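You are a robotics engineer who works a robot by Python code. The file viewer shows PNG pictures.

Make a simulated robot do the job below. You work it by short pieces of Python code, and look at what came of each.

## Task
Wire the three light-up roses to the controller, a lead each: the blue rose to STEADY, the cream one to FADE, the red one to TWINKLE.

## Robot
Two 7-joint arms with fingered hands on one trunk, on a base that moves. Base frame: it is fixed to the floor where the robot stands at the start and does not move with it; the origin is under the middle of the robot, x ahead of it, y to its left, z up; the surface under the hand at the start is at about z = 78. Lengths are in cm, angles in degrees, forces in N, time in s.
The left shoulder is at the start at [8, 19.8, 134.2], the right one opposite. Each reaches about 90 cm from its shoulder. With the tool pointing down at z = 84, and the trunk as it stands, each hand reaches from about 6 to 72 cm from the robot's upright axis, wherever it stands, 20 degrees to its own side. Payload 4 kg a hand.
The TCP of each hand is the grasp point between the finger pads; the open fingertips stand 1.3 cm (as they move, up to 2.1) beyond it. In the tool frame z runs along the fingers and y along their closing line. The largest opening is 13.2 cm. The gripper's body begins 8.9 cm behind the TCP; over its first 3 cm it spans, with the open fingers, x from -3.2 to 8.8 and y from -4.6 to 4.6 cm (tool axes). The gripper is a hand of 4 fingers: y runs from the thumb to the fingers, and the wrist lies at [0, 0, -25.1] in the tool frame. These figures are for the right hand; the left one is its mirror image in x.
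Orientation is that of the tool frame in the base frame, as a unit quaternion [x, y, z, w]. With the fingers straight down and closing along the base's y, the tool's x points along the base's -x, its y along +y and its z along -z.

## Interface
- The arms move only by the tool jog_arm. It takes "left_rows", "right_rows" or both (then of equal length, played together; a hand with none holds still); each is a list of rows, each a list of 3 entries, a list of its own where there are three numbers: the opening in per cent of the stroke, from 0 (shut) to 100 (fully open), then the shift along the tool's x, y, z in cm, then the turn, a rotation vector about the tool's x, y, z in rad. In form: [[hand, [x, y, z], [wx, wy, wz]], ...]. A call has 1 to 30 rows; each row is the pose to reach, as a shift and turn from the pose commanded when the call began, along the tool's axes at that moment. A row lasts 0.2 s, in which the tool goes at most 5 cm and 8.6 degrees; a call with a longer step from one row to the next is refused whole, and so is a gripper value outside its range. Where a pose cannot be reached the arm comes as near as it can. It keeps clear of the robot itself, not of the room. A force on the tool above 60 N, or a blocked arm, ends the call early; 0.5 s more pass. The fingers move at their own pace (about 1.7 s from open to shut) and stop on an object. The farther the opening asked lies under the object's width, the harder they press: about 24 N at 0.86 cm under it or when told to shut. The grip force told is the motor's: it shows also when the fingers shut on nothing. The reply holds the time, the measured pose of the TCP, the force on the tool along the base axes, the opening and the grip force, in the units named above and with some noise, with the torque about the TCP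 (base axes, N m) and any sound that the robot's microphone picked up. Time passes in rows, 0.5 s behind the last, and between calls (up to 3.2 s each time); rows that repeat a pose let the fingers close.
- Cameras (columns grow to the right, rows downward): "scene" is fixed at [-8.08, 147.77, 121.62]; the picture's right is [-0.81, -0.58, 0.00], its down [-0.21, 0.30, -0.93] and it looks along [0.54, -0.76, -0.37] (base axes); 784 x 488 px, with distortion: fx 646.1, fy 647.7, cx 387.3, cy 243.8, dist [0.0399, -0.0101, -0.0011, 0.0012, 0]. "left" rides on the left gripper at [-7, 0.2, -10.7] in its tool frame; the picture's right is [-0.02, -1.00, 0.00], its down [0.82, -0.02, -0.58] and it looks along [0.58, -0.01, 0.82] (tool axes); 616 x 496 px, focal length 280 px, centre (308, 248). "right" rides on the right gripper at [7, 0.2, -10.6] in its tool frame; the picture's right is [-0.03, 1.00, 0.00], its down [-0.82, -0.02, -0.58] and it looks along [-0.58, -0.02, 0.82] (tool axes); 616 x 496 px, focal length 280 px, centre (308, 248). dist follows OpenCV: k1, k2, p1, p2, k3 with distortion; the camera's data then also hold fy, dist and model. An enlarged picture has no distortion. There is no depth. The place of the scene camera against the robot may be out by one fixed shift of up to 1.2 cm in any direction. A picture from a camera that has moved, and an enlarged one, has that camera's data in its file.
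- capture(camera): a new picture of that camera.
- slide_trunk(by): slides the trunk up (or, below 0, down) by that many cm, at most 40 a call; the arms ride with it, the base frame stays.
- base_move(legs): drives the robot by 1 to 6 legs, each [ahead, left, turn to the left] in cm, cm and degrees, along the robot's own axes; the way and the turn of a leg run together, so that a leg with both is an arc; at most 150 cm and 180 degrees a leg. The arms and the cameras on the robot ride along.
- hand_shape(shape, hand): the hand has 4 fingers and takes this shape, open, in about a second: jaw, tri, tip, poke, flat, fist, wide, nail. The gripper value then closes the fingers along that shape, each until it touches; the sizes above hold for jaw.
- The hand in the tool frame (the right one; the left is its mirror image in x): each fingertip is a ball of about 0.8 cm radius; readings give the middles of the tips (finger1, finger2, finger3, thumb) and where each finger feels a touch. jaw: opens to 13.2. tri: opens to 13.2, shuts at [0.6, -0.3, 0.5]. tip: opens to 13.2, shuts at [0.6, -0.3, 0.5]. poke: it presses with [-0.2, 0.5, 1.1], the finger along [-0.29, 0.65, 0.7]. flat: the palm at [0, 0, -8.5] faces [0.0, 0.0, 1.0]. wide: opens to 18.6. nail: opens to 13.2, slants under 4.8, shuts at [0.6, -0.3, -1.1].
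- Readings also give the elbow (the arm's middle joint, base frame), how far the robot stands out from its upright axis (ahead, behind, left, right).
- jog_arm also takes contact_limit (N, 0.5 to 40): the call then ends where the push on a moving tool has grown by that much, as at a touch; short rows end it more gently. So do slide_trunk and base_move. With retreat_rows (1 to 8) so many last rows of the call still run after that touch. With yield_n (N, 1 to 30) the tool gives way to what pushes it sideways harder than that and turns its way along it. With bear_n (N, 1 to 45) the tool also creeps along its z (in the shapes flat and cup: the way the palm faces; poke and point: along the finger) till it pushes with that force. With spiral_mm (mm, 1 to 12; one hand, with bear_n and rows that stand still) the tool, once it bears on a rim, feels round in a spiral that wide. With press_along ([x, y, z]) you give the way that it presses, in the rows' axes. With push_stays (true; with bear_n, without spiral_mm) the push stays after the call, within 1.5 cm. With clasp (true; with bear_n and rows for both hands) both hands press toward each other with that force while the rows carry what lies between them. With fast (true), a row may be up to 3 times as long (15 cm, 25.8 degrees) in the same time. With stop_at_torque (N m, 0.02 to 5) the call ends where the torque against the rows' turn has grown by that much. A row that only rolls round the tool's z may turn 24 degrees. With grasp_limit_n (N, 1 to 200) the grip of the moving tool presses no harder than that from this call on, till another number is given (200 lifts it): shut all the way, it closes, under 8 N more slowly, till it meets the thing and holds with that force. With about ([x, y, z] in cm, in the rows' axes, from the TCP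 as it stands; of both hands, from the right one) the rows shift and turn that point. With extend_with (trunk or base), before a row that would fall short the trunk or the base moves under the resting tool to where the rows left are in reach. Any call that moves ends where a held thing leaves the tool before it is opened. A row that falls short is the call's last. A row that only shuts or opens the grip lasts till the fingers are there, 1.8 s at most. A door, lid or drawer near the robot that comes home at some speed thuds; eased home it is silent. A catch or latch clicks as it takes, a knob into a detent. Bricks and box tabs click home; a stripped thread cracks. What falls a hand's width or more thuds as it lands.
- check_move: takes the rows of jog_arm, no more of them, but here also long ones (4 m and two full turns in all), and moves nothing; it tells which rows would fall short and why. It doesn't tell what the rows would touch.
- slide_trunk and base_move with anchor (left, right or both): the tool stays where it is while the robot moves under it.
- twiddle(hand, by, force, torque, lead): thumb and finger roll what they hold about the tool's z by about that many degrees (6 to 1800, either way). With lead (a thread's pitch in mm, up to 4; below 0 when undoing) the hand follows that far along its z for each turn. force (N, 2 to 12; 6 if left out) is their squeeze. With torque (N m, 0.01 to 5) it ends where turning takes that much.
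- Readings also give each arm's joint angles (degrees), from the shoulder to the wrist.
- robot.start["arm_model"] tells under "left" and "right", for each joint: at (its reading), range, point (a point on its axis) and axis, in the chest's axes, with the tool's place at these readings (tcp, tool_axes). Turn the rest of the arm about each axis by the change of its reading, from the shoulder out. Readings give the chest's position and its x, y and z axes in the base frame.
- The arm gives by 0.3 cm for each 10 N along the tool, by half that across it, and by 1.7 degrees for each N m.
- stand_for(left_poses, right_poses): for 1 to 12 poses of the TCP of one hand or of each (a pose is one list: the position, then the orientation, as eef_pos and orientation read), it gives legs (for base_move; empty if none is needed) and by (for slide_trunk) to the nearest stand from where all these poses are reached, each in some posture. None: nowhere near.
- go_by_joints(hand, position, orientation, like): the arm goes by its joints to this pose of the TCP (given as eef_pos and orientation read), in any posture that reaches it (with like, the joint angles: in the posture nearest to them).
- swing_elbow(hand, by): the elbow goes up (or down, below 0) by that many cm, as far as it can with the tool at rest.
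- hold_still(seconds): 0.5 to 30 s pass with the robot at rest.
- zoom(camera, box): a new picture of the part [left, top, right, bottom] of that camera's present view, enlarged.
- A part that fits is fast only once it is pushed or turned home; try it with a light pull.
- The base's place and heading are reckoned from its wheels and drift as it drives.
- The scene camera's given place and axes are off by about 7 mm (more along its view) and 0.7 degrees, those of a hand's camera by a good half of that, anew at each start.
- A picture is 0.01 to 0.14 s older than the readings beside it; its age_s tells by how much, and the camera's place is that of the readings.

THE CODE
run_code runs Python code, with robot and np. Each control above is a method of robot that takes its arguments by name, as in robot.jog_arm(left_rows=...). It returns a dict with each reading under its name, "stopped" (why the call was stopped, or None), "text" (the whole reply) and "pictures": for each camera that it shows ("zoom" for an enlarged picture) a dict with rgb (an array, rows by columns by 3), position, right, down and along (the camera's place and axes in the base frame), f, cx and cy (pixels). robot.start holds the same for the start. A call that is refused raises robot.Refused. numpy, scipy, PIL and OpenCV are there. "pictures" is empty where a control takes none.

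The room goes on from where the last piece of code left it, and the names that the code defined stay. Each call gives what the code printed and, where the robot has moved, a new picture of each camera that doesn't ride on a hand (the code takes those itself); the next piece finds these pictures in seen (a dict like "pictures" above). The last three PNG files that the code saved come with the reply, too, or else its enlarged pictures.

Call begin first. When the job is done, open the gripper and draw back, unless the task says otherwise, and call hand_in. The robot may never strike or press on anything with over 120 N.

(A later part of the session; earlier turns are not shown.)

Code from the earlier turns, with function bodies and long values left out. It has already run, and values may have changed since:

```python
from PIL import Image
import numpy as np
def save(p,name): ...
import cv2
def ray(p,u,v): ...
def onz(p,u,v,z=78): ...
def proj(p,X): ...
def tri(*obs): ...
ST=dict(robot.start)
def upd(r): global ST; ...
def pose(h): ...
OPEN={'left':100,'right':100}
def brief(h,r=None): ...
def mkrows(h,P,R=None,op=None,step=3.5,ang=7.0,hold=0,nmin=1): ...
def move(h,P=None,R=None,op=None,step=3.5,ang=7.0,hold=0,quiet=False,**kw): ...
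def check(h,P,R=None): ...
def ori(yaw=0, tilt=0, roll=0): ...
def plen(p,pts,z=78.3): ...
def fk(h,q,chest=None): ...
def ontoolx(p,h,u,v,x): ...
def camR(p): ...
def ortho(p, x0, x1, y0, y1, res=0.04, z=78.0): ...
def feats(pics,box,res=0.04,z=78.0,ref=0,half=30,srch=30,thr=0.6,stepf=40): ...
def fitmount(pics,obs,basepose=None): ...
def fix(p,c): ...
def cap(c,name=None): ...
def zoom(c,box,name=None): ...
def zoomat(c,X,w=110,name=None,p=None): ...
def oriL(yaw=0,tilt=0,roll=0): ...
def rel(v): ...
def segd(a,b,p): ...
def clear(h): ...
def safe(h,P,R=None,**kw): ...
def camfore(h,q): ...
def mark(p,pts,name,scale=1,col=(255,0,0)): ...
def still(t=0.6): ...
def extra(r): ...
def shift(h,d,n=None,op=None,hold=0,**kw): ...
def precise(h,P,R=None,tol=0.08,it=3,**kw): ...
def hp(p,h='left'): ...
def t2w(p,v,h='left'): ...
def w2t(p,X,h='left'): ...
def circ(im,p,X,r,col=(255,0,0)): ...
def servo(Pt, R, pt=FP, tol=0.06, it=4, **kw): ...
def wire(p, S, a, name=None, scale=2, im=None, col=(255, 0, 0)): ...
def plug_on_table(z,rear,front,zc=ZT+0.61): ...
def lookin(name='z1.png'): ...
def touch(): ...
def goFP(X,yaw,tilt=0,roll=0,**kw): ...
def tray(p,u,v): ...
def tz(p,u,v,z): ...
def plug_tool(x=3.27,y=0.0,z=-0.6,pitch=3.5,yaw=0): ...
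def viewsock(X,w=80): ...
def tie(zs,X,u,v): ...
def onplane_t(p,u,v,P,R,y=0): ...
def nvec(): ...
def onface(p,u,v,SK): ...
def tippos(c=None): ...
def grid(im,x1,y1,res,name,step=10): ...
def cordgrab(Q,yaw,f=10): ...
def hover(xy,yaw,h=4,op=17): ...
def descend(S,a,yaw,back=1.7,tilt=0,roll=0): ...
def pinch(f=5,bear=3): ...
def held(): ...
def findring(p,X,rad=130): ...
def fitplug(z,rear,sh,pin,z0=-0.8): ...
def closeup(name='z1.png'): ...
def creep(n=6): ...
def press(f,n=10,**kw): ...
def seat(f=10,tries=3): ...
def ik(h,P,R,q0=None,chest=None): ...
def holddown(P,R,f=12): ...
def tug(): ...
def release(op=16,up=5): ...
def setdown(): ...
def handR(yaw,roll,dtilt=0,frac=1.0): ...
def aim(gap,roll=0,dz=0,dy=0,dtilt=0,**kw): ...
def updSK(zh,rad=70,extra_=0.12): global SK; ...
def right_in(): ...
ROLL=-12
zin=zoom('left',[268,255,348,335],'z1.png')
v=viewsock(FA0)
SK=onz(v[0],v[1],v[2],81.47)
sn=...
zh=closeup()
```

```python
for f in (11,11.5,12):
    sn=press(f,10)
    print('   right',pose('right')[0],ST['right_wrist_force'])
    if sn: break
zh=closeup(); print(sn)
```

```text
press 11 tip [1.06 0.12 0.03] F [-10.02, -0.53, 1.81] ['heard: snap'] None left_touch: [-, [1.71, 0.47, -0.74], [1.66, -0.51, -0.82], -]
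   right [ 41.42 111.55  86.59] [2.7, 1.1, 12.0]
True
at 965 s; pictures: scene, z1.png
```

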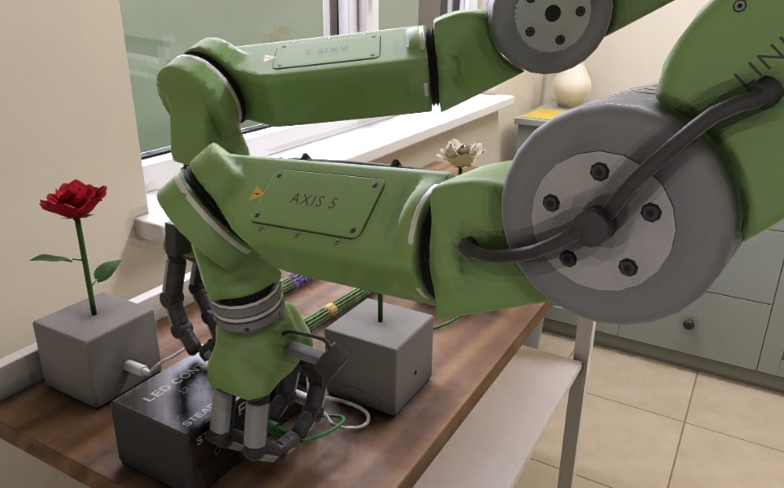

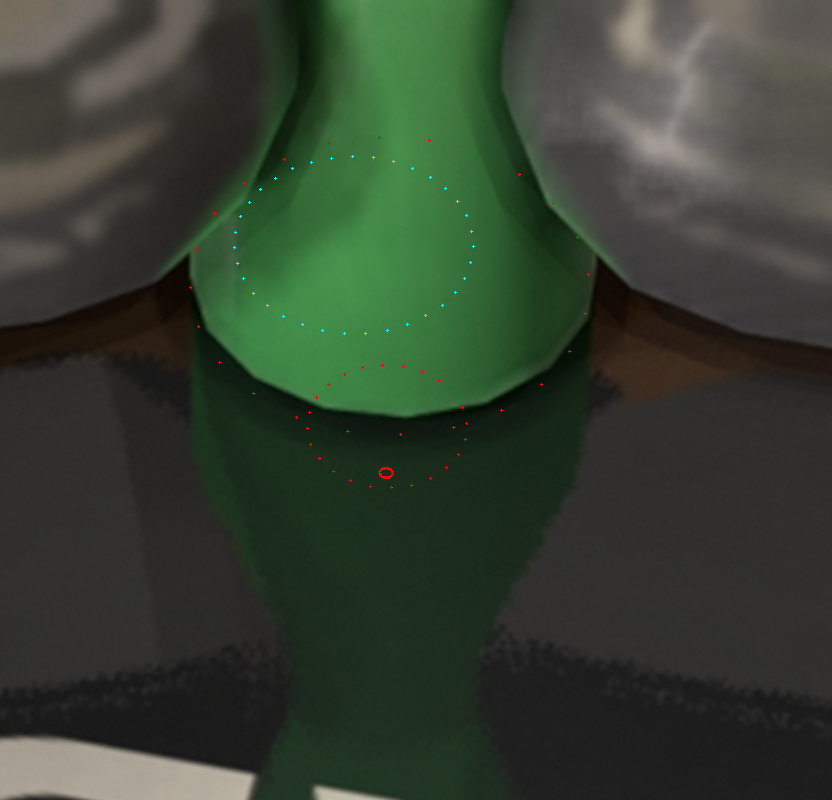

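```python
press(11,5); tug(); release(); clear('left')
still(0.7); c=cap('left'); save(c,'l.png'); z=zoomat('left',SK+[-2,0,0],160,'z1.png',c)
```

```text
press 11 tip [1.09 0.13 0.06] F [-10.88, -0.97, 2.02] [] None left_touch: [-, [1.76, 0.56, -0.86], [1.8, -0.5, -0.83], -]
  pull 2.0 [ 2.14 -0.79  0.75] [0.87 0.18 0.06]
2.11 no touch
left clear(arm,hand) {'cream': (39.7, 37.7), 'blue': (14.5, 11.7), 'red': (21.0, 20.8)} elbow [ -2.45 117.78 112.8 ]
at 976 s; pictures: scene, l.png, z1.png
```

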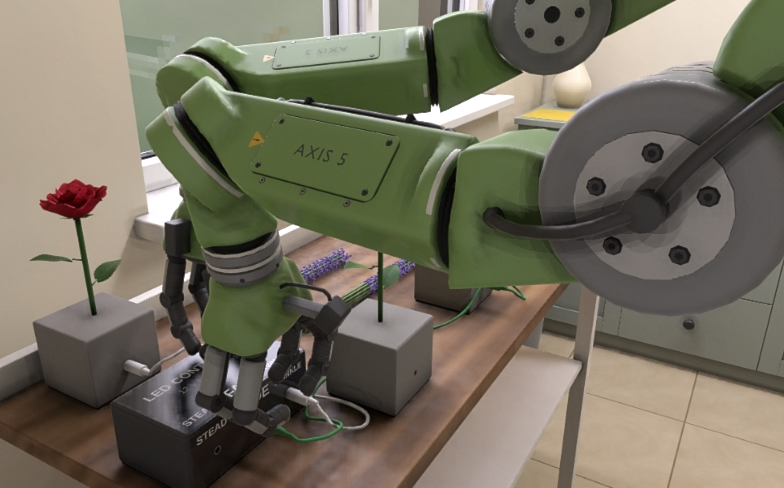

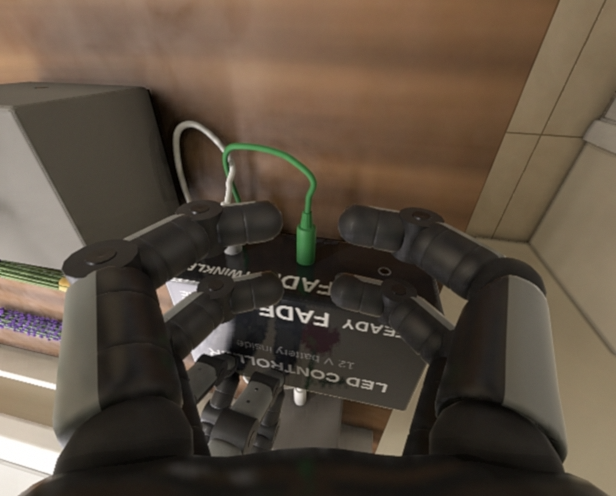

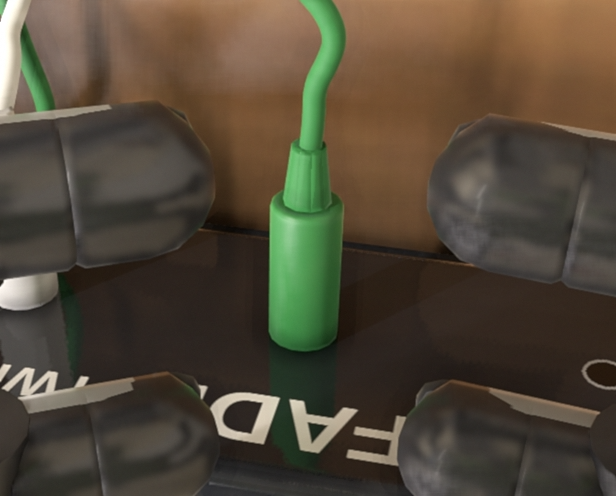

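```python
shift('right',[0,0,3],n=4); print(pose('right')[0]); clear('right')
ok=True
for P,R in [([43.5,107,96],ori(97,6)),([44,100,106],ori(97,7)),([46,80,109],ori(90,10)),(rel([53,-33,106]),ori(70,10)),(rel([40,-38,101]),ori(45,8)),(rel([30,-47,97]),ori(5,0))]:
    ok=safe('right',np.array(P,float),R,quiet=True,step=2.5); clear('right')
    if not ok: break
print(ok); brief('right'); brief('left')
```

```text
[ 41.36 111.4   88.67]
right clear(arm,hand) {'cream': (22.2, 31.8), 'blue': (7.4, 9.9), 'red': (12.6, 8.9)} elbow [ 16.2   91.64 118.51]
right clear(arm,hand) {'cream': (21.4, 28.8), 'blue': (11.6, 9.9), 'red': (18.4, 9.9)} elbow [ 16.77  89.48 119.72]
right clear(arm,hand) {'cream': (21.7, 25.4), 'blue': (18.1, 14.0), 'red': (29.4, 18.8)} elbow [ 16.82  86.11 122.78]
right clear(arm,hand) {'cream': (19.9, 15.1), 'blue': (24.0, 23.7), 'red': (44.1, 35.3)} elbow [ 16.65  77.19 124.33]
right clear(arm,hand) {'cream': (18.1, 9.9), 'blue': (26.0, 28.6), 'red': (51.4, 45.1)} elbow [ 12.67  73.36 121.07]
right clear(arm,hand) {'cream': (19.1, 8.0), 'blue': (28.7, 30.3), 'red': (57.6, 53.9)} elbow [  2.41  74.68 116.14]
right clear(arm,hand) {'cream': (21.6, 16.9), 'blue': (30.0, 39.1), 'red': (60.7, 65.1)} elbow [  0.12  74.19 114.33]
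True
right p [21.04 53.17 97.15] z [ 0. -0. -1.] x [-1.   -0.09 -0.  ] F [-0.2, 0.7, 0.1] w 0.34 g 0.1 stop None
left p [ 29.   113.87  85.43] z [ 0.03 -0.2  -0.98] x [0.99 0.12 0.  ] F [-1.7, -0.1, -0.4] w 2.11 g 0.1 stop None
at 988 s; pictures: scene
```

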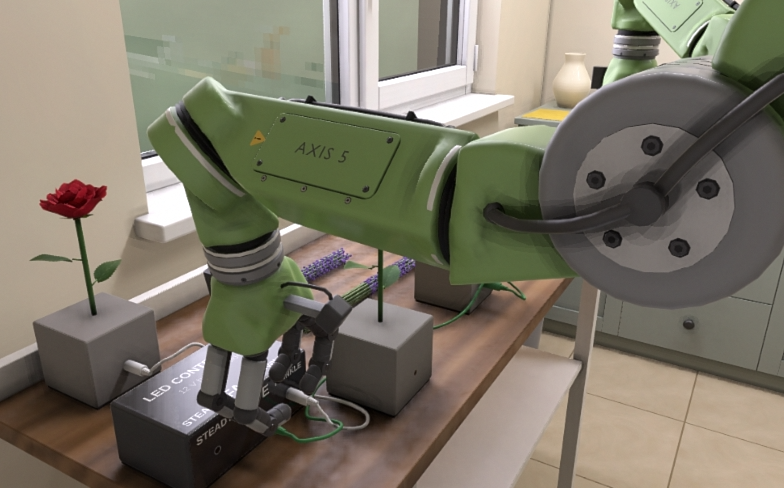

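```python
ok=safe('left',np.array([29,116,92.]),oriL(7,0,-5),op=60,quiet=True,step=2.0); clear('left')
ok=safe('left',np.array([36,117,94.]),oriL(7,0,0),op=100,hold=4,quiet=True,step=2.0); clear('left')
still(0.7); c=cap('left'); save(c,'l.png'); print(c['position'])
im,_,_=ortho(c,15,45,88,128,res=0.04,z=78.2); grid(im,45,128,0.04,'o.png',5)
z=zoomat('left',[32,113,81.45],200,'z1.png',c)
```

```text
left clear(arm,hand) {'cream': (40.7, 38.3), 'blue': (17.5, 11.9), 'red': (23.4, 20.2)} elbow [ -1.87 117.56 115.04]
left clear(arm,hand) {'cream': (40.3, 38.6), 'blue': (18.0, 13.5), 'red': (19.2, 13.8)} elbow [  5.09 117.38 116.82]
[ 28.3  116.24 105.19]
at 992 s; pictures: scene, l.png, o.png, z1.png
```

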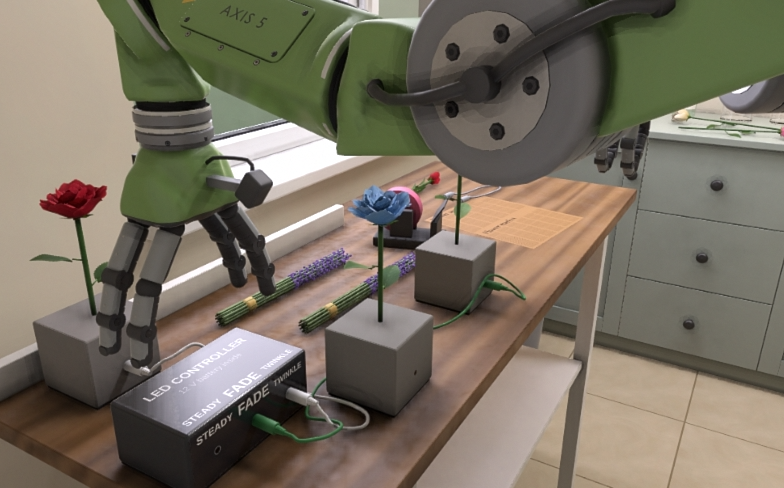

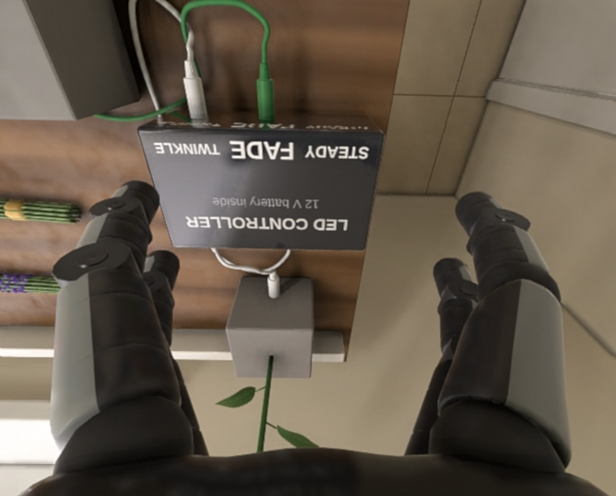

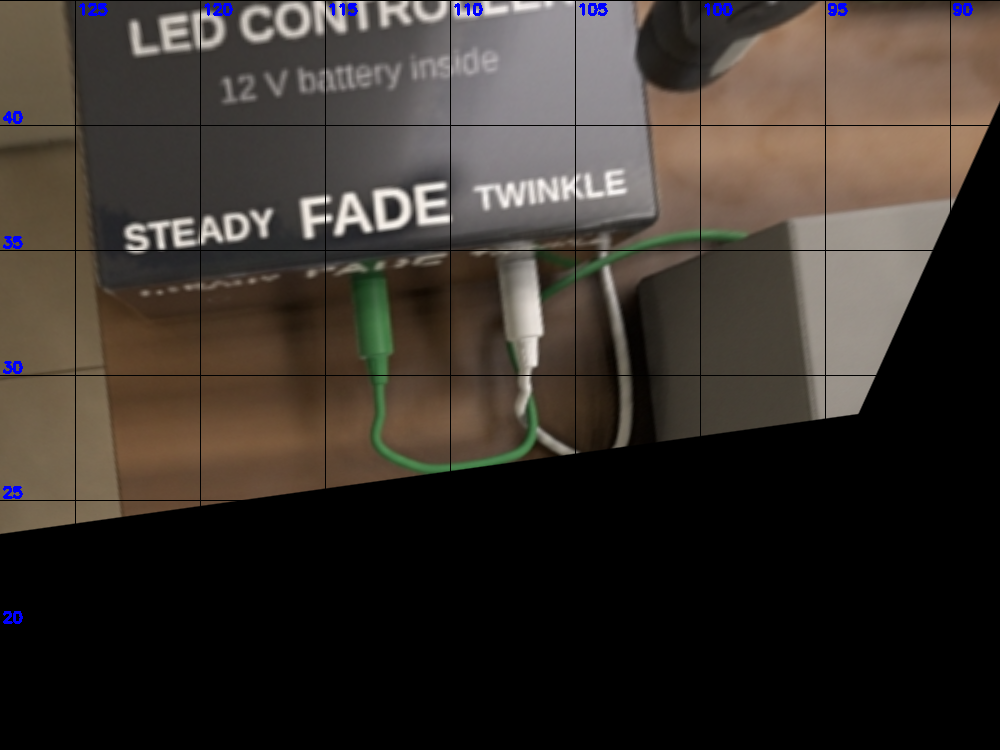

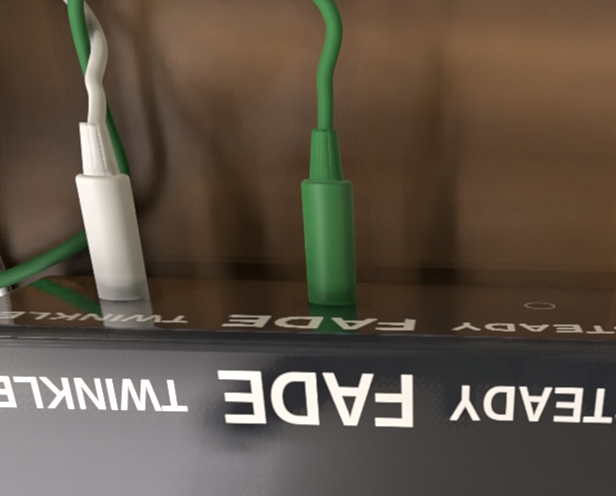

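```python
ok=safe('left',np.array([30,117,94.5]),oriL(7,0,0),quiet=True,step=2.0); clear('left')
r=upd(robot.base_move(legs=[[-14,0,0]])); print(r['stopped'],ST['robot x, y, heading']); brief('left')
r=upd(robot.base_move(legs=[[0,-32,0]])); print(r['stopped'],ST['robot x, y, heading']); brief('left'); clear('left')
ok=safe('left',np.array([27,84.5,95.]),oriL(7,0,0),quiet=True,step=2.0); clear('left')
still(0.7); c=cap('left'); save(c,'l.png'); print(c['position'])
im,_,_=ortho(c,15,52,64,104,res=0.04,z=78.1); grid(im,52,104,0.04,'o.png',5)
cCor=c
```

```text
left clear(arm,hand) {'cream': (40.5, 38.5), 'blue': (18.4, 12.3), 'red': (24.0, 19.6)} elbow [ -0.61 117.47 115.95]
None [-27.48, 96.0, 5.2]
left p [ 15.67 115.7   94.66] z [ 0. -0. -1.] x [ 0.99  0.12 -0.  ] F [0.1, 0.8, 0.6] w 13.1 g 0.1 stop None
None [-24.99, 64.13, 4.7]
left p [18.46 83.5  94.62] z [-0. -0. -1.] x [ 0.99  0.12 -0.  ] F [-0.4, -0.9, -0.1] w 13.1 g 0.0 stop None
left clear(arm,hand) {'cream': (19.0, 13.1), 'blue': (17.9, 11.6), 'red': (44.4, 42.7)} elbow [-12.03  84.13 115.92]
left clear(arm,hand) {'cream': (16.0, 8.4), 'blue': (15.2, 7.1), 'red': (38.1, 35.9)} elbow [ -3.69  84.46 117.67]
[ 19.31  83.63 105.88]
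at 1000 s; pictures: scene, l.png, o.png
```

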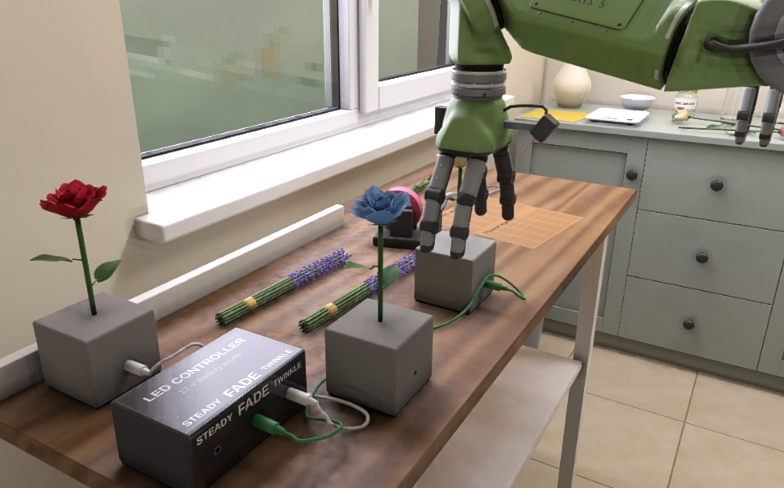

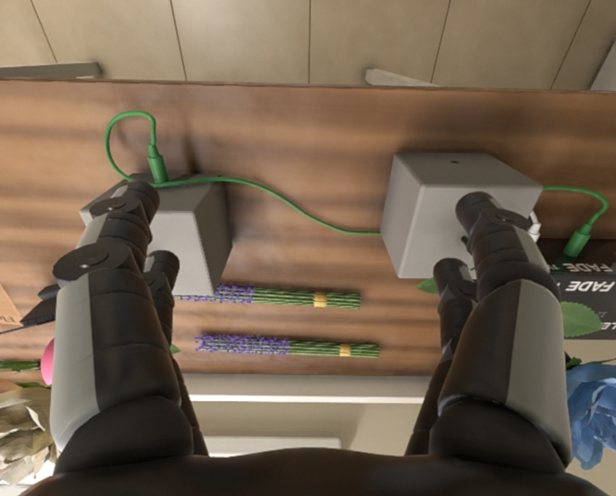

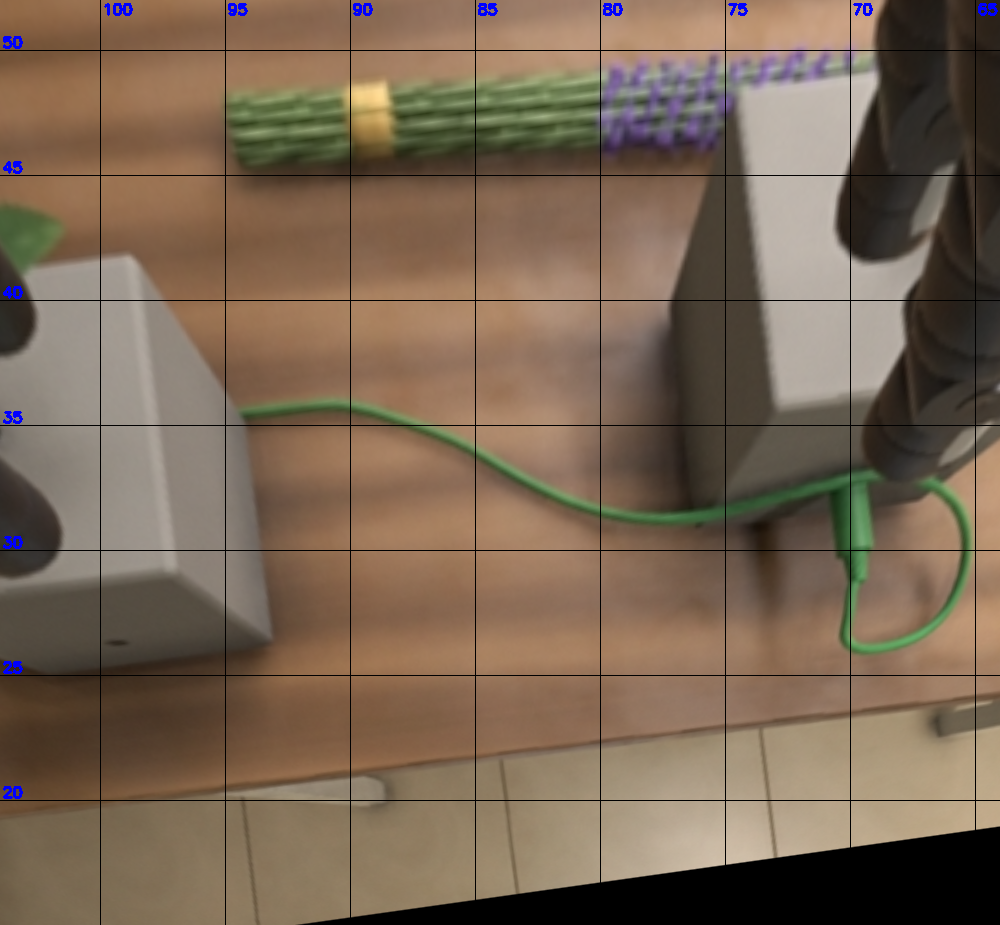

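```python
ok=safe('left',np.array([19,84.,95.]),oriL(6,0,0),quiet=True,step=2.0); clear('left')
r=upd(robot.base_move(legs=[[0,-52,0]])); print(r['stopped'],ST['robot x, y, heading']); brief('left'); clear('left')
r=upd(robot.base_move(legs=[[14,0,0]])); print(r['stopped'],ST['robot x, y, heading']); brief('left'); clear('left')
print(ST['chest position'], ST['stands out'])
still(0.7); c=cap('left'); save(c,'l.png'); print(c['position'])
im,_,_=ortho(c,20,75,5,60,res=0.06,z=78.1); grid(im,75,60,0.06,'o.png',5)
```

```text
left clear(arm,hand) {'cream': (19.5, 13.2), 'blue': (18.0, 11.1), 'red': (44.2, 42.2)} elbow [-11.75  84.33 116.42]
None [-20.27, 11.34, 4.5]
left p [23.24 30.96 95.14] z [ 0.  0. -1.] x [0.99 0.11 0.  ] F [-0.7, -0.3, 0.4] w 13.1 g 0.1 stop None
left clear(arm,hand) {'cream': (38.0, 35.6), 'blue': (61.3, 60.4), 'red': (84.2, 84.0)} elbow [ -7.31  31.15 116.4 ]
None [-6.37, 12.55, 4.6]
left p [37.38 32.38 95.06] z [ 0.  0. -1.] x [0.99 0.11 0.  ] F [0.6, 0.0, -0.4] w 13.1 g 0.3 stop None
left clear(arm,hand) {'cream': (35.0, 32.7), 'blue': (59.1, 59.0), 'red': (78.8, 78.5)} elbow [  6.66  32.69 116.45]
[-6.48, 12.51, 140.86] [51.8, 27.5, 27.5, 52.4]
[ 29.66  31.5  106.01]
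at 1007 s; pictures: scene, l.png, o.png
```

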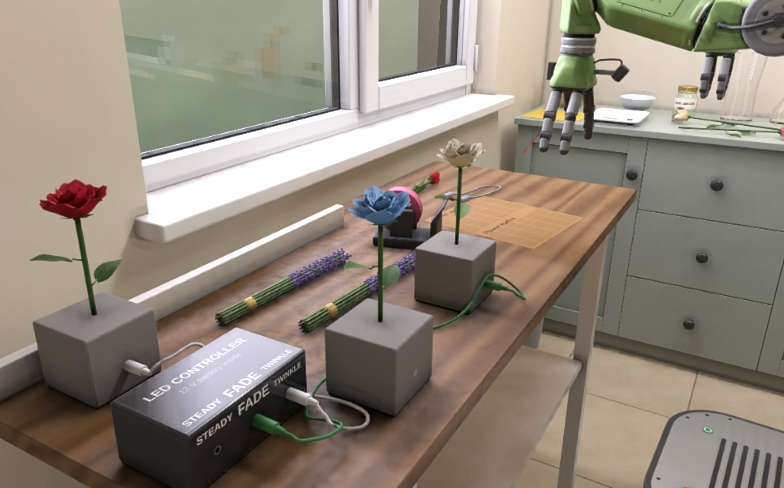

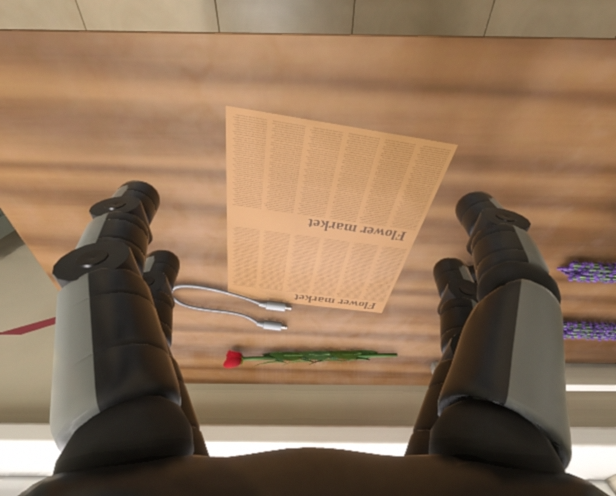

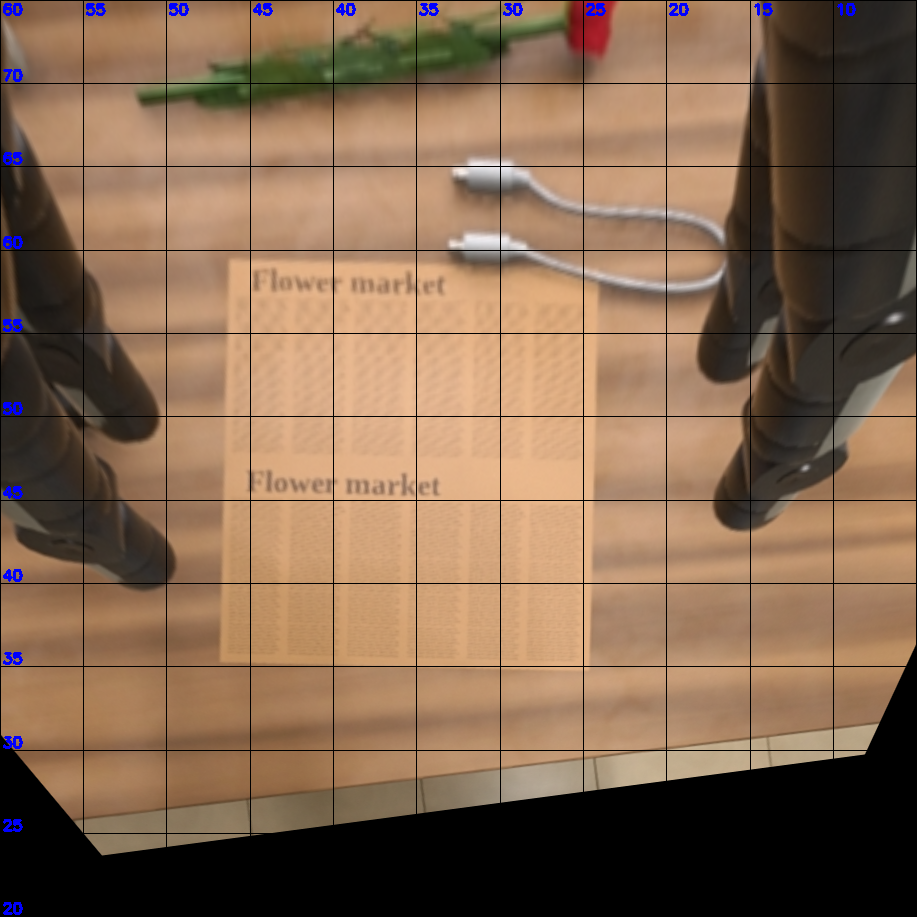

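```python
r=upd(robot.slide_trunk(by=-6)); print(r['stopped'],ST['chest position']); brief('left')
r=upd(robot.hand_shape(shape='jaw',hand='left')); OPEN['left']=100; FP=np.array([0,0,0.5])
for P,yw in [([47,27,90],45),([57.8,20.5,86],85),([57.8,20.5,79],85),([42,6,81],60)]:
    print(P,check('left',np.array(P,float),oriL(yw,0,0))[:150])
```

```text
None [-6.74, 12.45, 134.94]
left p [37.16 32.48 89.13] z [ 0. -0. -1.] x [0.99 0.11 0.  ] F [-0.1, 1.0, 1.0] w 13.1 g 0.0 stop None
[47, 27, 90] every row is in reach
left fingertips at the last pose, as now bent (base frame): [[51.0, 20.5, 89.5], [53.6, 23.0, 89.5], [43.1, 33.5, 89.5], [40.6, 
[57.8, 20.5, 86] every row is in reach
left fingertips at the last pose, as now bent (base frame): [[65.1, 18.1, 85.5], [65.4, 21.7, 85.5], [50.7, 22.9, 85.5], [50.4, 
[57.8, 20.5, 79] left hand would fall short: row 6 (row 6: the arm is stretched; short by 2.6 cm and 8.0 degrees; the last pose is in reach with the trunk moved by -10
[42, 6, 81] every row is in reach
left fingertips at the last pose, as now bent (base frame): [[47.6, 0.7, 80.5], [49.4, 3.8, 80.5], [36.6, 11.2, 80.5], [34.8, 8.
at 1009 s; pictures: scene
```

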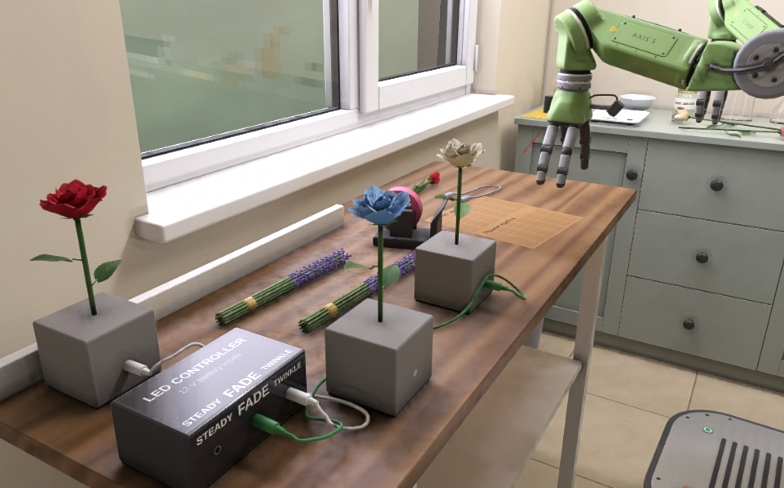

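```python
ok=safe('left',np.array([45,28,94.]),oriL(40,0,0),op=14,quiet=True,step=2.5)
r=upd(robot.base_move(legs=[[1.5,-4,0]])); print(r['stopped'],ST['robot x, y, heading'])
r=upd(robot.slide_trunk(by=-5)); print(r['stopped'],ST['chest position']); brief('left'); brief('right')
print(check('left',np.array([57.8,20.5,78.6]),oriL(85,0,0))[:150])
ok=safe('left',np.array([57.5,20.5,84.]),oriL(85,0,0),op=14,quiet=True,step=2.5,hold=2)
still(0.7); c=cap('left'); save(c,'l.png'); print(c['position'],ST['left_joint angles'])
im,_,_=ortho(c,50,72,10,38,res=0.03,z=78.05); grid(im,72,38,0.03,'o.png',2)
```

```text
None [-5.14, 8.82, 4.7]
None [-4.81, 8.61, 130.21]
left p [47.14 23.93 88.93] z [-0.  0. -1.] x [ 0.76  0.64 -0.  ] F [0.4, 0.6, 0.8] w 1.85 g 0.0 stop None
right p [ 29.47 -35.57  86.01] z [ 0.  0. -1.] x [-1.   -0.09 -0.  ] F [-0.2, 0.7, -0.6] w 0.34 g 0.0 stop None
every row is in reach
left fingertips at the last pose, as now bent (base frame): [[59.2, 18.5, 78.1], [59.5, 22.1, 78.1], [56.1, 22.4, 78.1], [55.8, 
[57.1  12.96 94.96] [-13.6, 33.3, 38.6, 15.2, 33.1, -105.3, 37.0]
at 1018 s; pictures: scene, l.png, o.png
```

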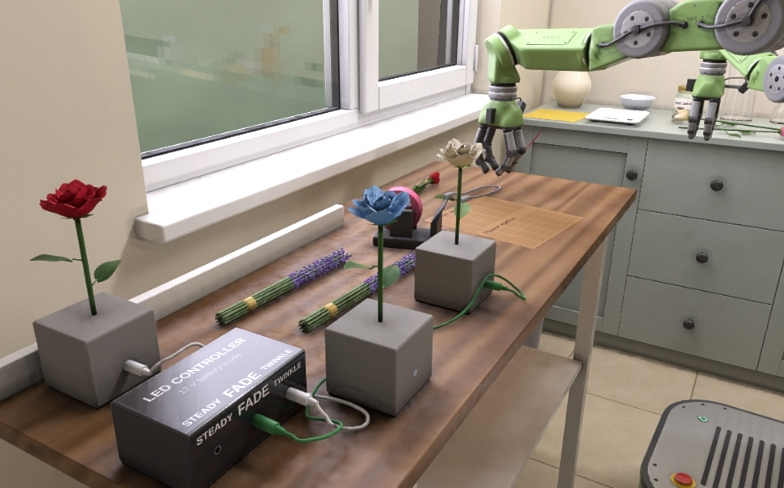

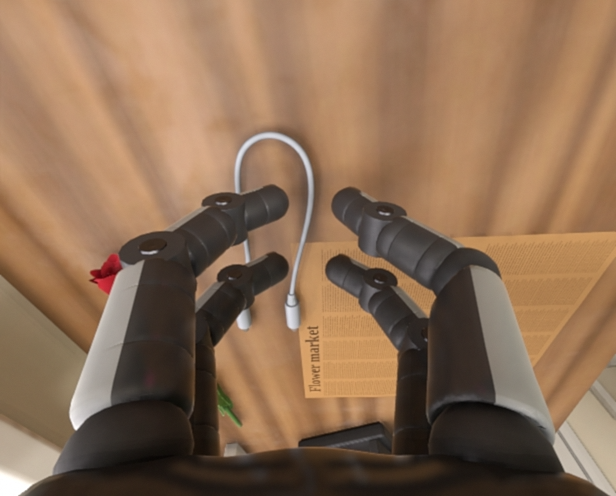

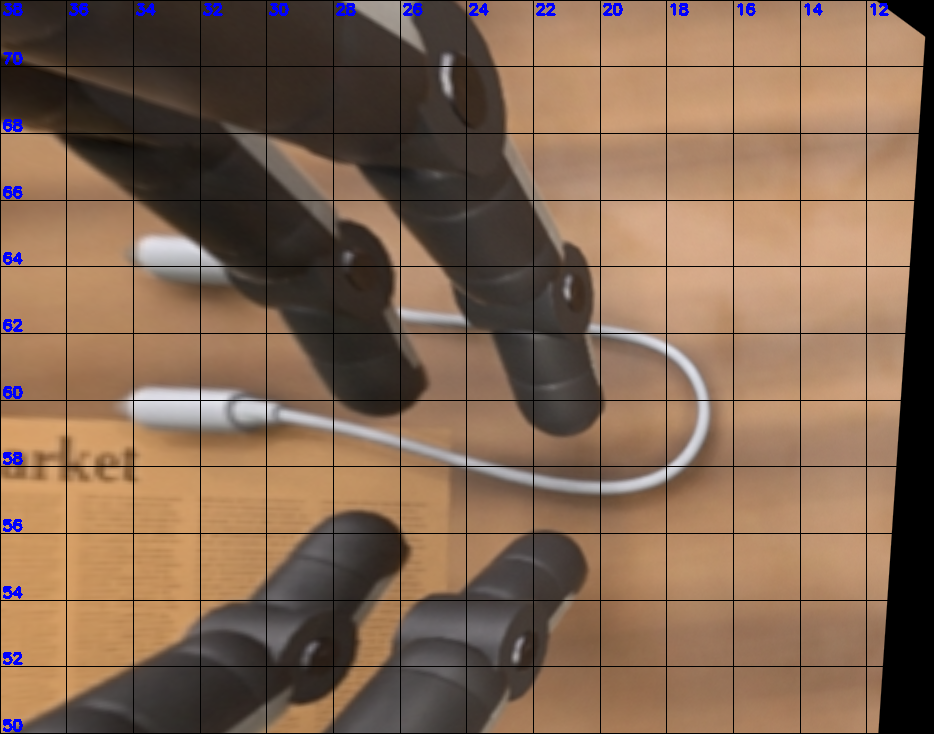

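```python
goFP([57.55,21.2,80.6],85)
cordgrab([57.55,21.2],85,14)
shift('left',[0,0,2.2],n=4); still(0.6); print(touch(),ST['left_gripper_force'],ST['left_fingertips'])
c=cap('left'); save(c,'l.png'); lookin()
```

```text
servo err [-0.02 -0.08  0.07] ang 0.2 F [0.5, -0.1, -1.0]
left_touch: [[-1.83, 0.67, 1.64], -, -, [-1.93, -0.79, 1.57]] 13.9
no touch 14.0 [[-1.78, 0.61, 0.62], [1.77, 0.47, 0.61], [1.77, -0.65, 0.59], [-1.75, -0.41, 0.65]]
at 1026 s; pictures: scene, l.png, z1.png
```

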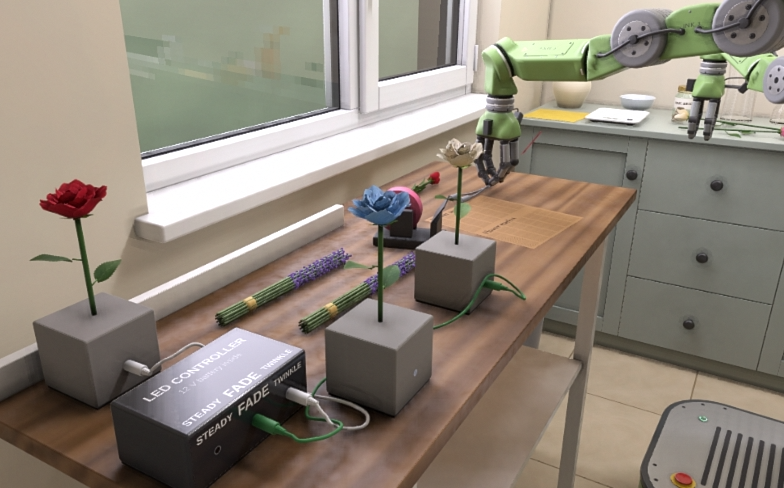

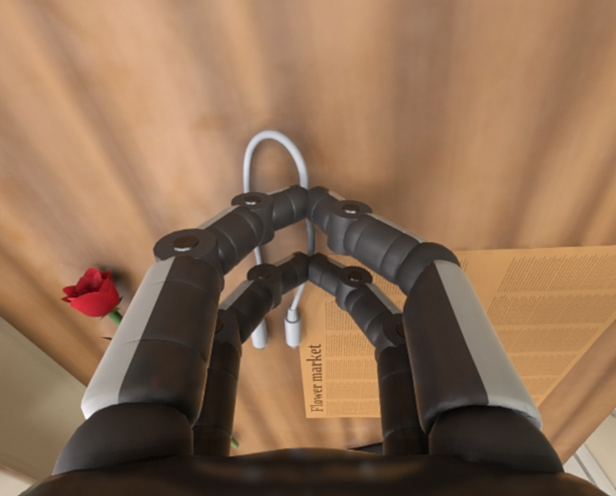

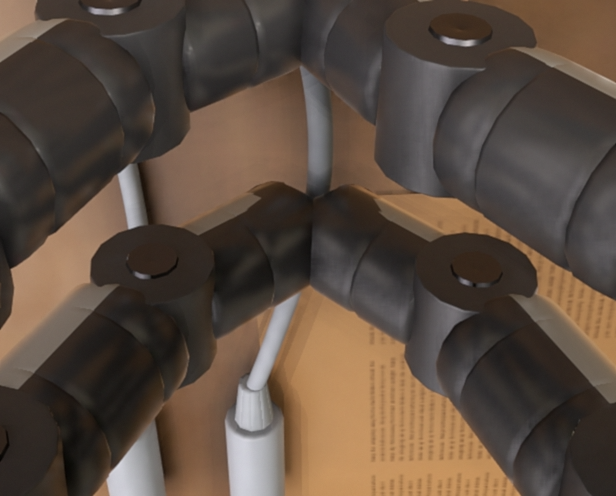

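```python
ok=goFP([56,12,80.6],85,step=1.0)
still(0.5); c=cap('left'); save(c,'l0.png')
if ok: ok=goFP([49,6,80.6],65,step=1.0,ang=3)
still(0.6); c=cap('left'); save(c,'l.png'); print(ok,ST['left_joint angles'])
im,_,_=ortho(c,42,70,0,34,res=0.04,z=78.4); grid(im,70,34,0.04,'o.png',2)
```

```text
True [-30.7, 18.2, 47.8, 24.0, 34.8, -109.3, 35.7]
at 1032 s; pictures: scene, l0.png, l.png, o.png
```

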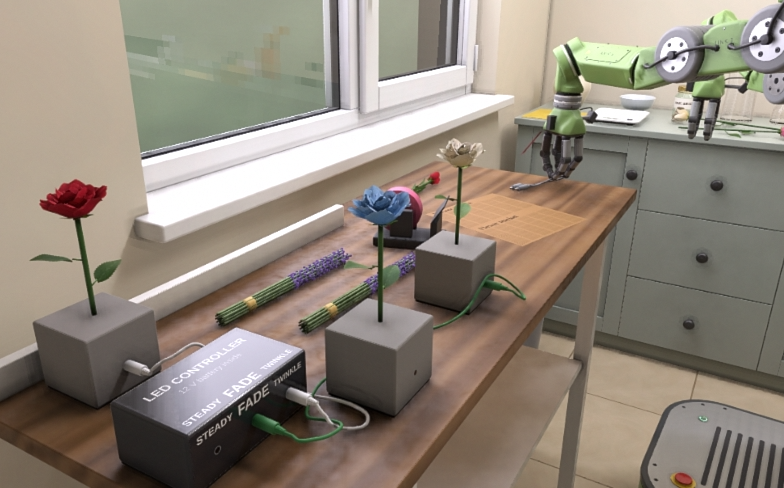

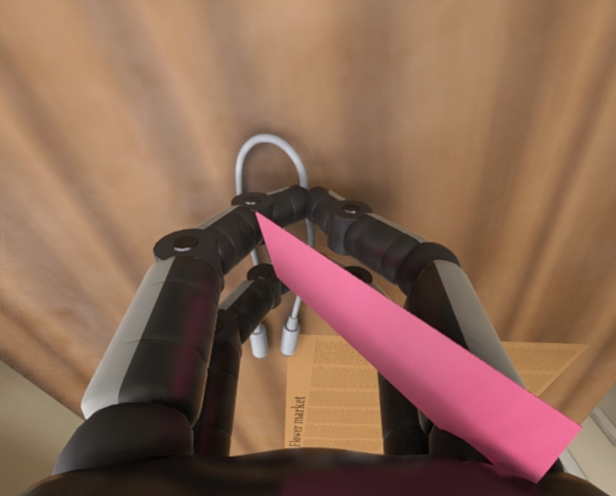

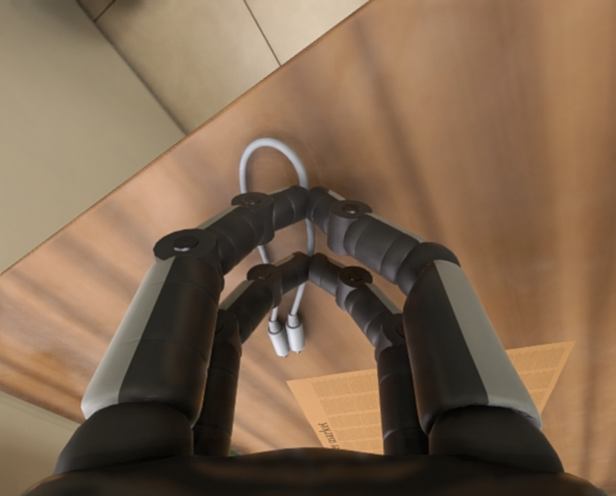

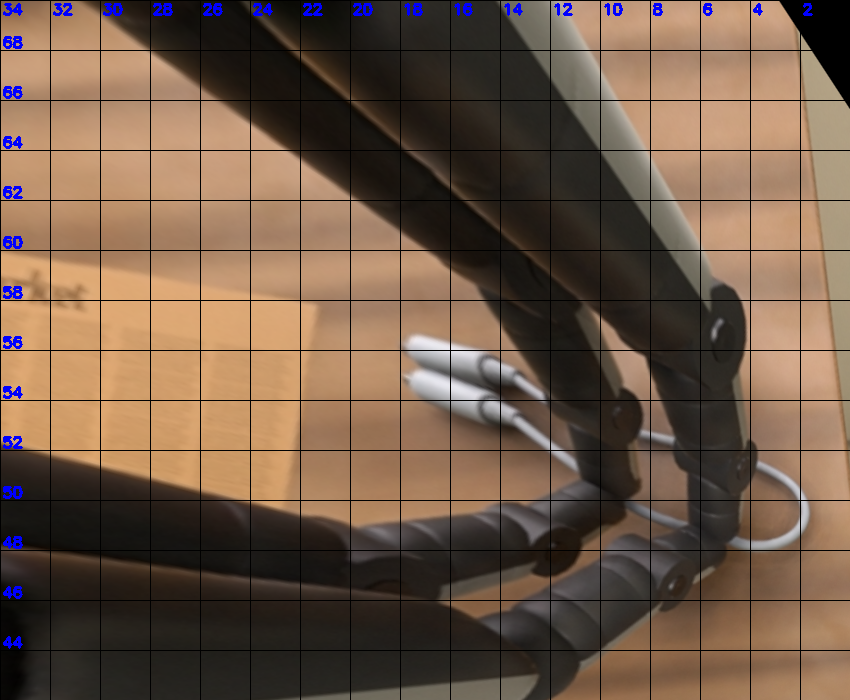

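```python
s0=robot.start['pictures']['scene']; s1=cap('scene')
def crop(p,box,k=4):
    a=np.asarray(p['rgb']).astype('uint8')[box[1]:box[3],box[0]:box[2]]; return cv2.resize(a,None,fx=k,fy=k,interpolation=cv2.INTER_CUBIC)
box=(420,110,650,260)
Image.fromarray(np.vstack([crop(s0,box),crop(s1,box)])).save('cmp.png')
z=zoom('scene',[430,120,630,260],'z1.png')
def ortho_d(p,x0,x1,y0,y1,res,z):
    xs=np.arange(x1,x0,-res); ys=np.arange(y1,y0,-res); X,Y=np.meshgrid(xs,ys,indexing='ij'); D=np.stack([X,Y,np.full_like(X,z)],-1)-p['position']
    x=D@p['right']/(D@p['along']); y=D@p['down']/(D@p['along'])
    if 'dist' in p:
        k=p['dist']; r2=x*x+y*y; s=1+k[0]*r2+k[1]*r2*r2
        x,y=x*s+2*k[2]*x*y+k[3]*(r2+2*x*x), y*s+k[2]*(r2+2*y*y)+2*k[3]*x*y
    u=p['cx']+p['f']*x; v=p['cy']+p.get('fy',p['f'])*y
    return cv2.remap(np.asarray(p['rgb']).astype('uint8'),(u-0.5).astype('float32'),(v-0.5).astype('float32'),cv2.INTER_CUBIC)
a=ortho_d(s0,22,72,0,60,0.1,77.9); b=ortho_d(s1,22,72,0,60,0.1,77.9)
grid(a,72,60,0.1,'a.png',5); grid(b,72,60,0.1,'b.png',5)
Image.fromarray(np.hstack([np.asarray(Image.open('a.png')),np.asarray(Image.open('b.png'))])).save('o.png')
Image.open('cmp.png').save('cmp.png'); save(z,'z1.png')
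```

```text
at 1032 s; pictures: o.png, cmp.png, z1.png
```

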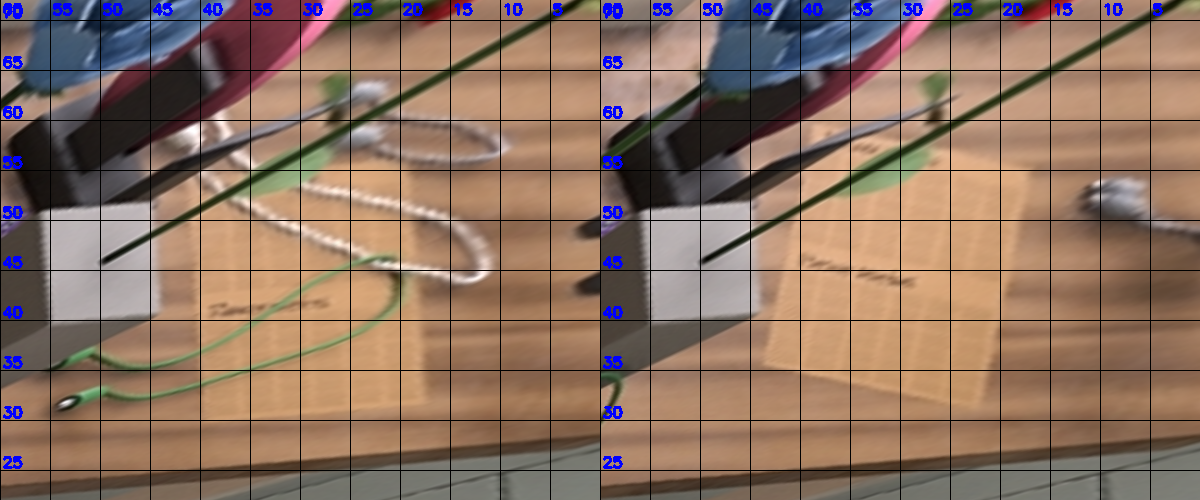

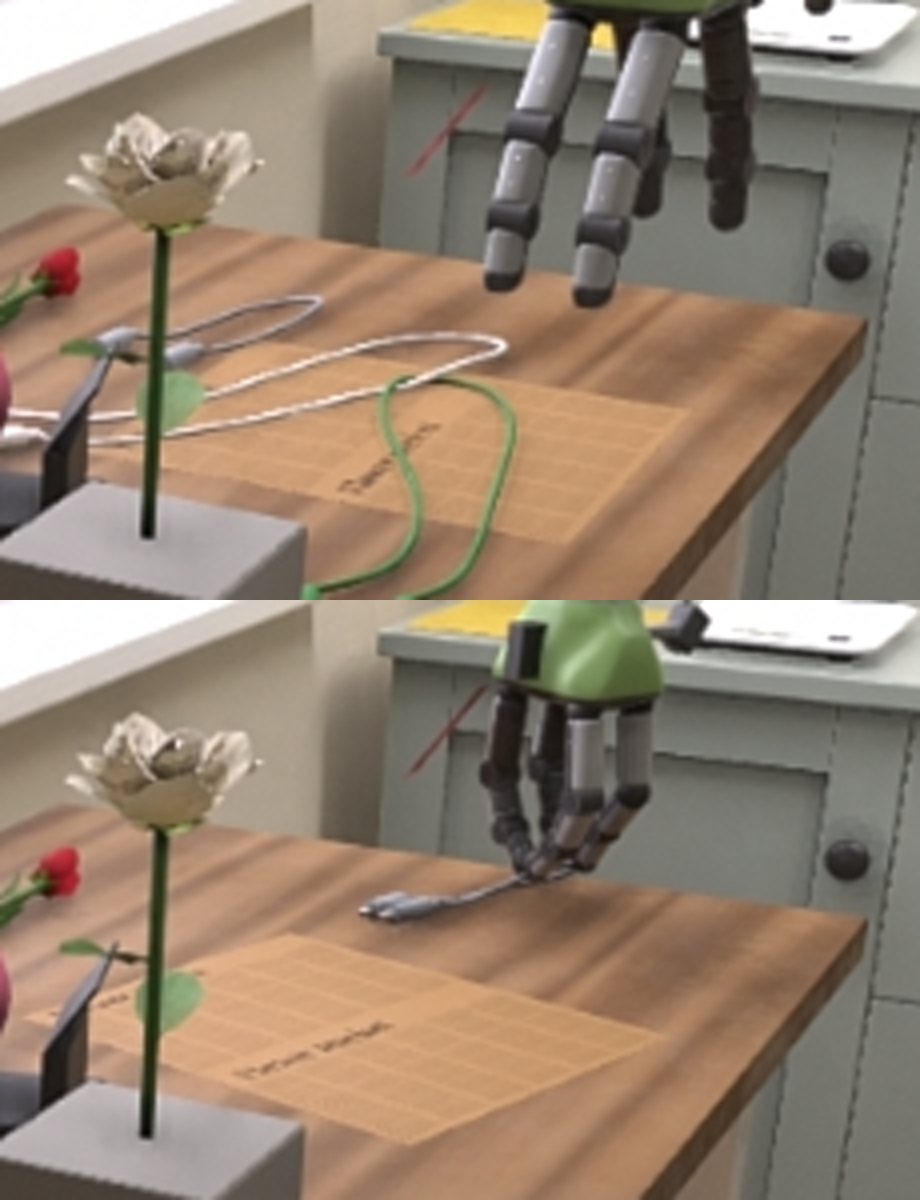

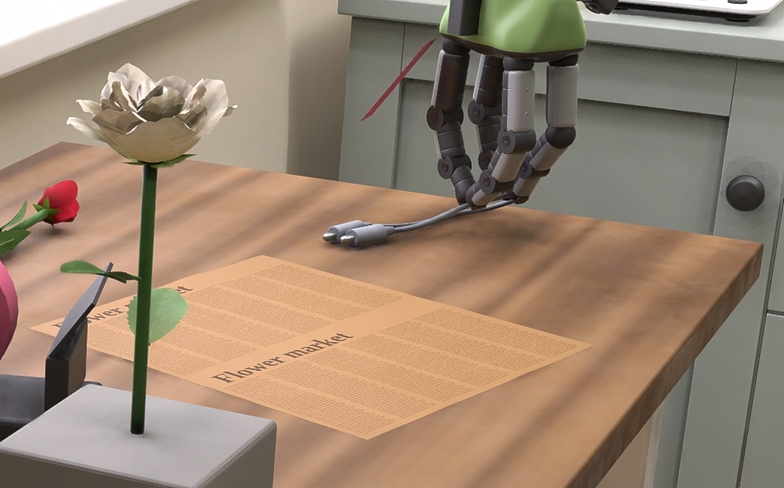

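```python
ok=goFP([47,7,82.5],60,step=1.2,ang=3)
if ok: ok=goFP([42,10,82.5],15,step=1.0,ang=4)
if ok: ok=goFP([42,10,79.6],15,step=0.8)
if ok:
    r=shift('left',[0,0,-0.8],n=4,contact_limit=2); print(pose('left')[0])
    shift('left',[0,0,0],op=14,hold=4,grasp_limit_n=200)
    shift('left',[0,0,5],n=5)
    shift('left',[0,0,0],op=60,hold=4)
still(0.6); c=cap('left'); save(c,'l.png'); print(ok,ST['left_joint angles'])
im,_,_=ortho(c,32,60,-2,26,res=0.035,z=78.05); grid(im,60,26,0.035,'o.png',2)
```

```text
STOP stopped in row 4 (left hand): the force on the tool changed by as much as was asked; the commanded pose now lies on the row's line, as far along as the tool got
[42.16 10.04 79.54]
True [-29.9, -7.0, 67.2, 40.5, 44.4, -125.5, -5.9]
at 1044 s; pictures: scene, l.png, o.png
```

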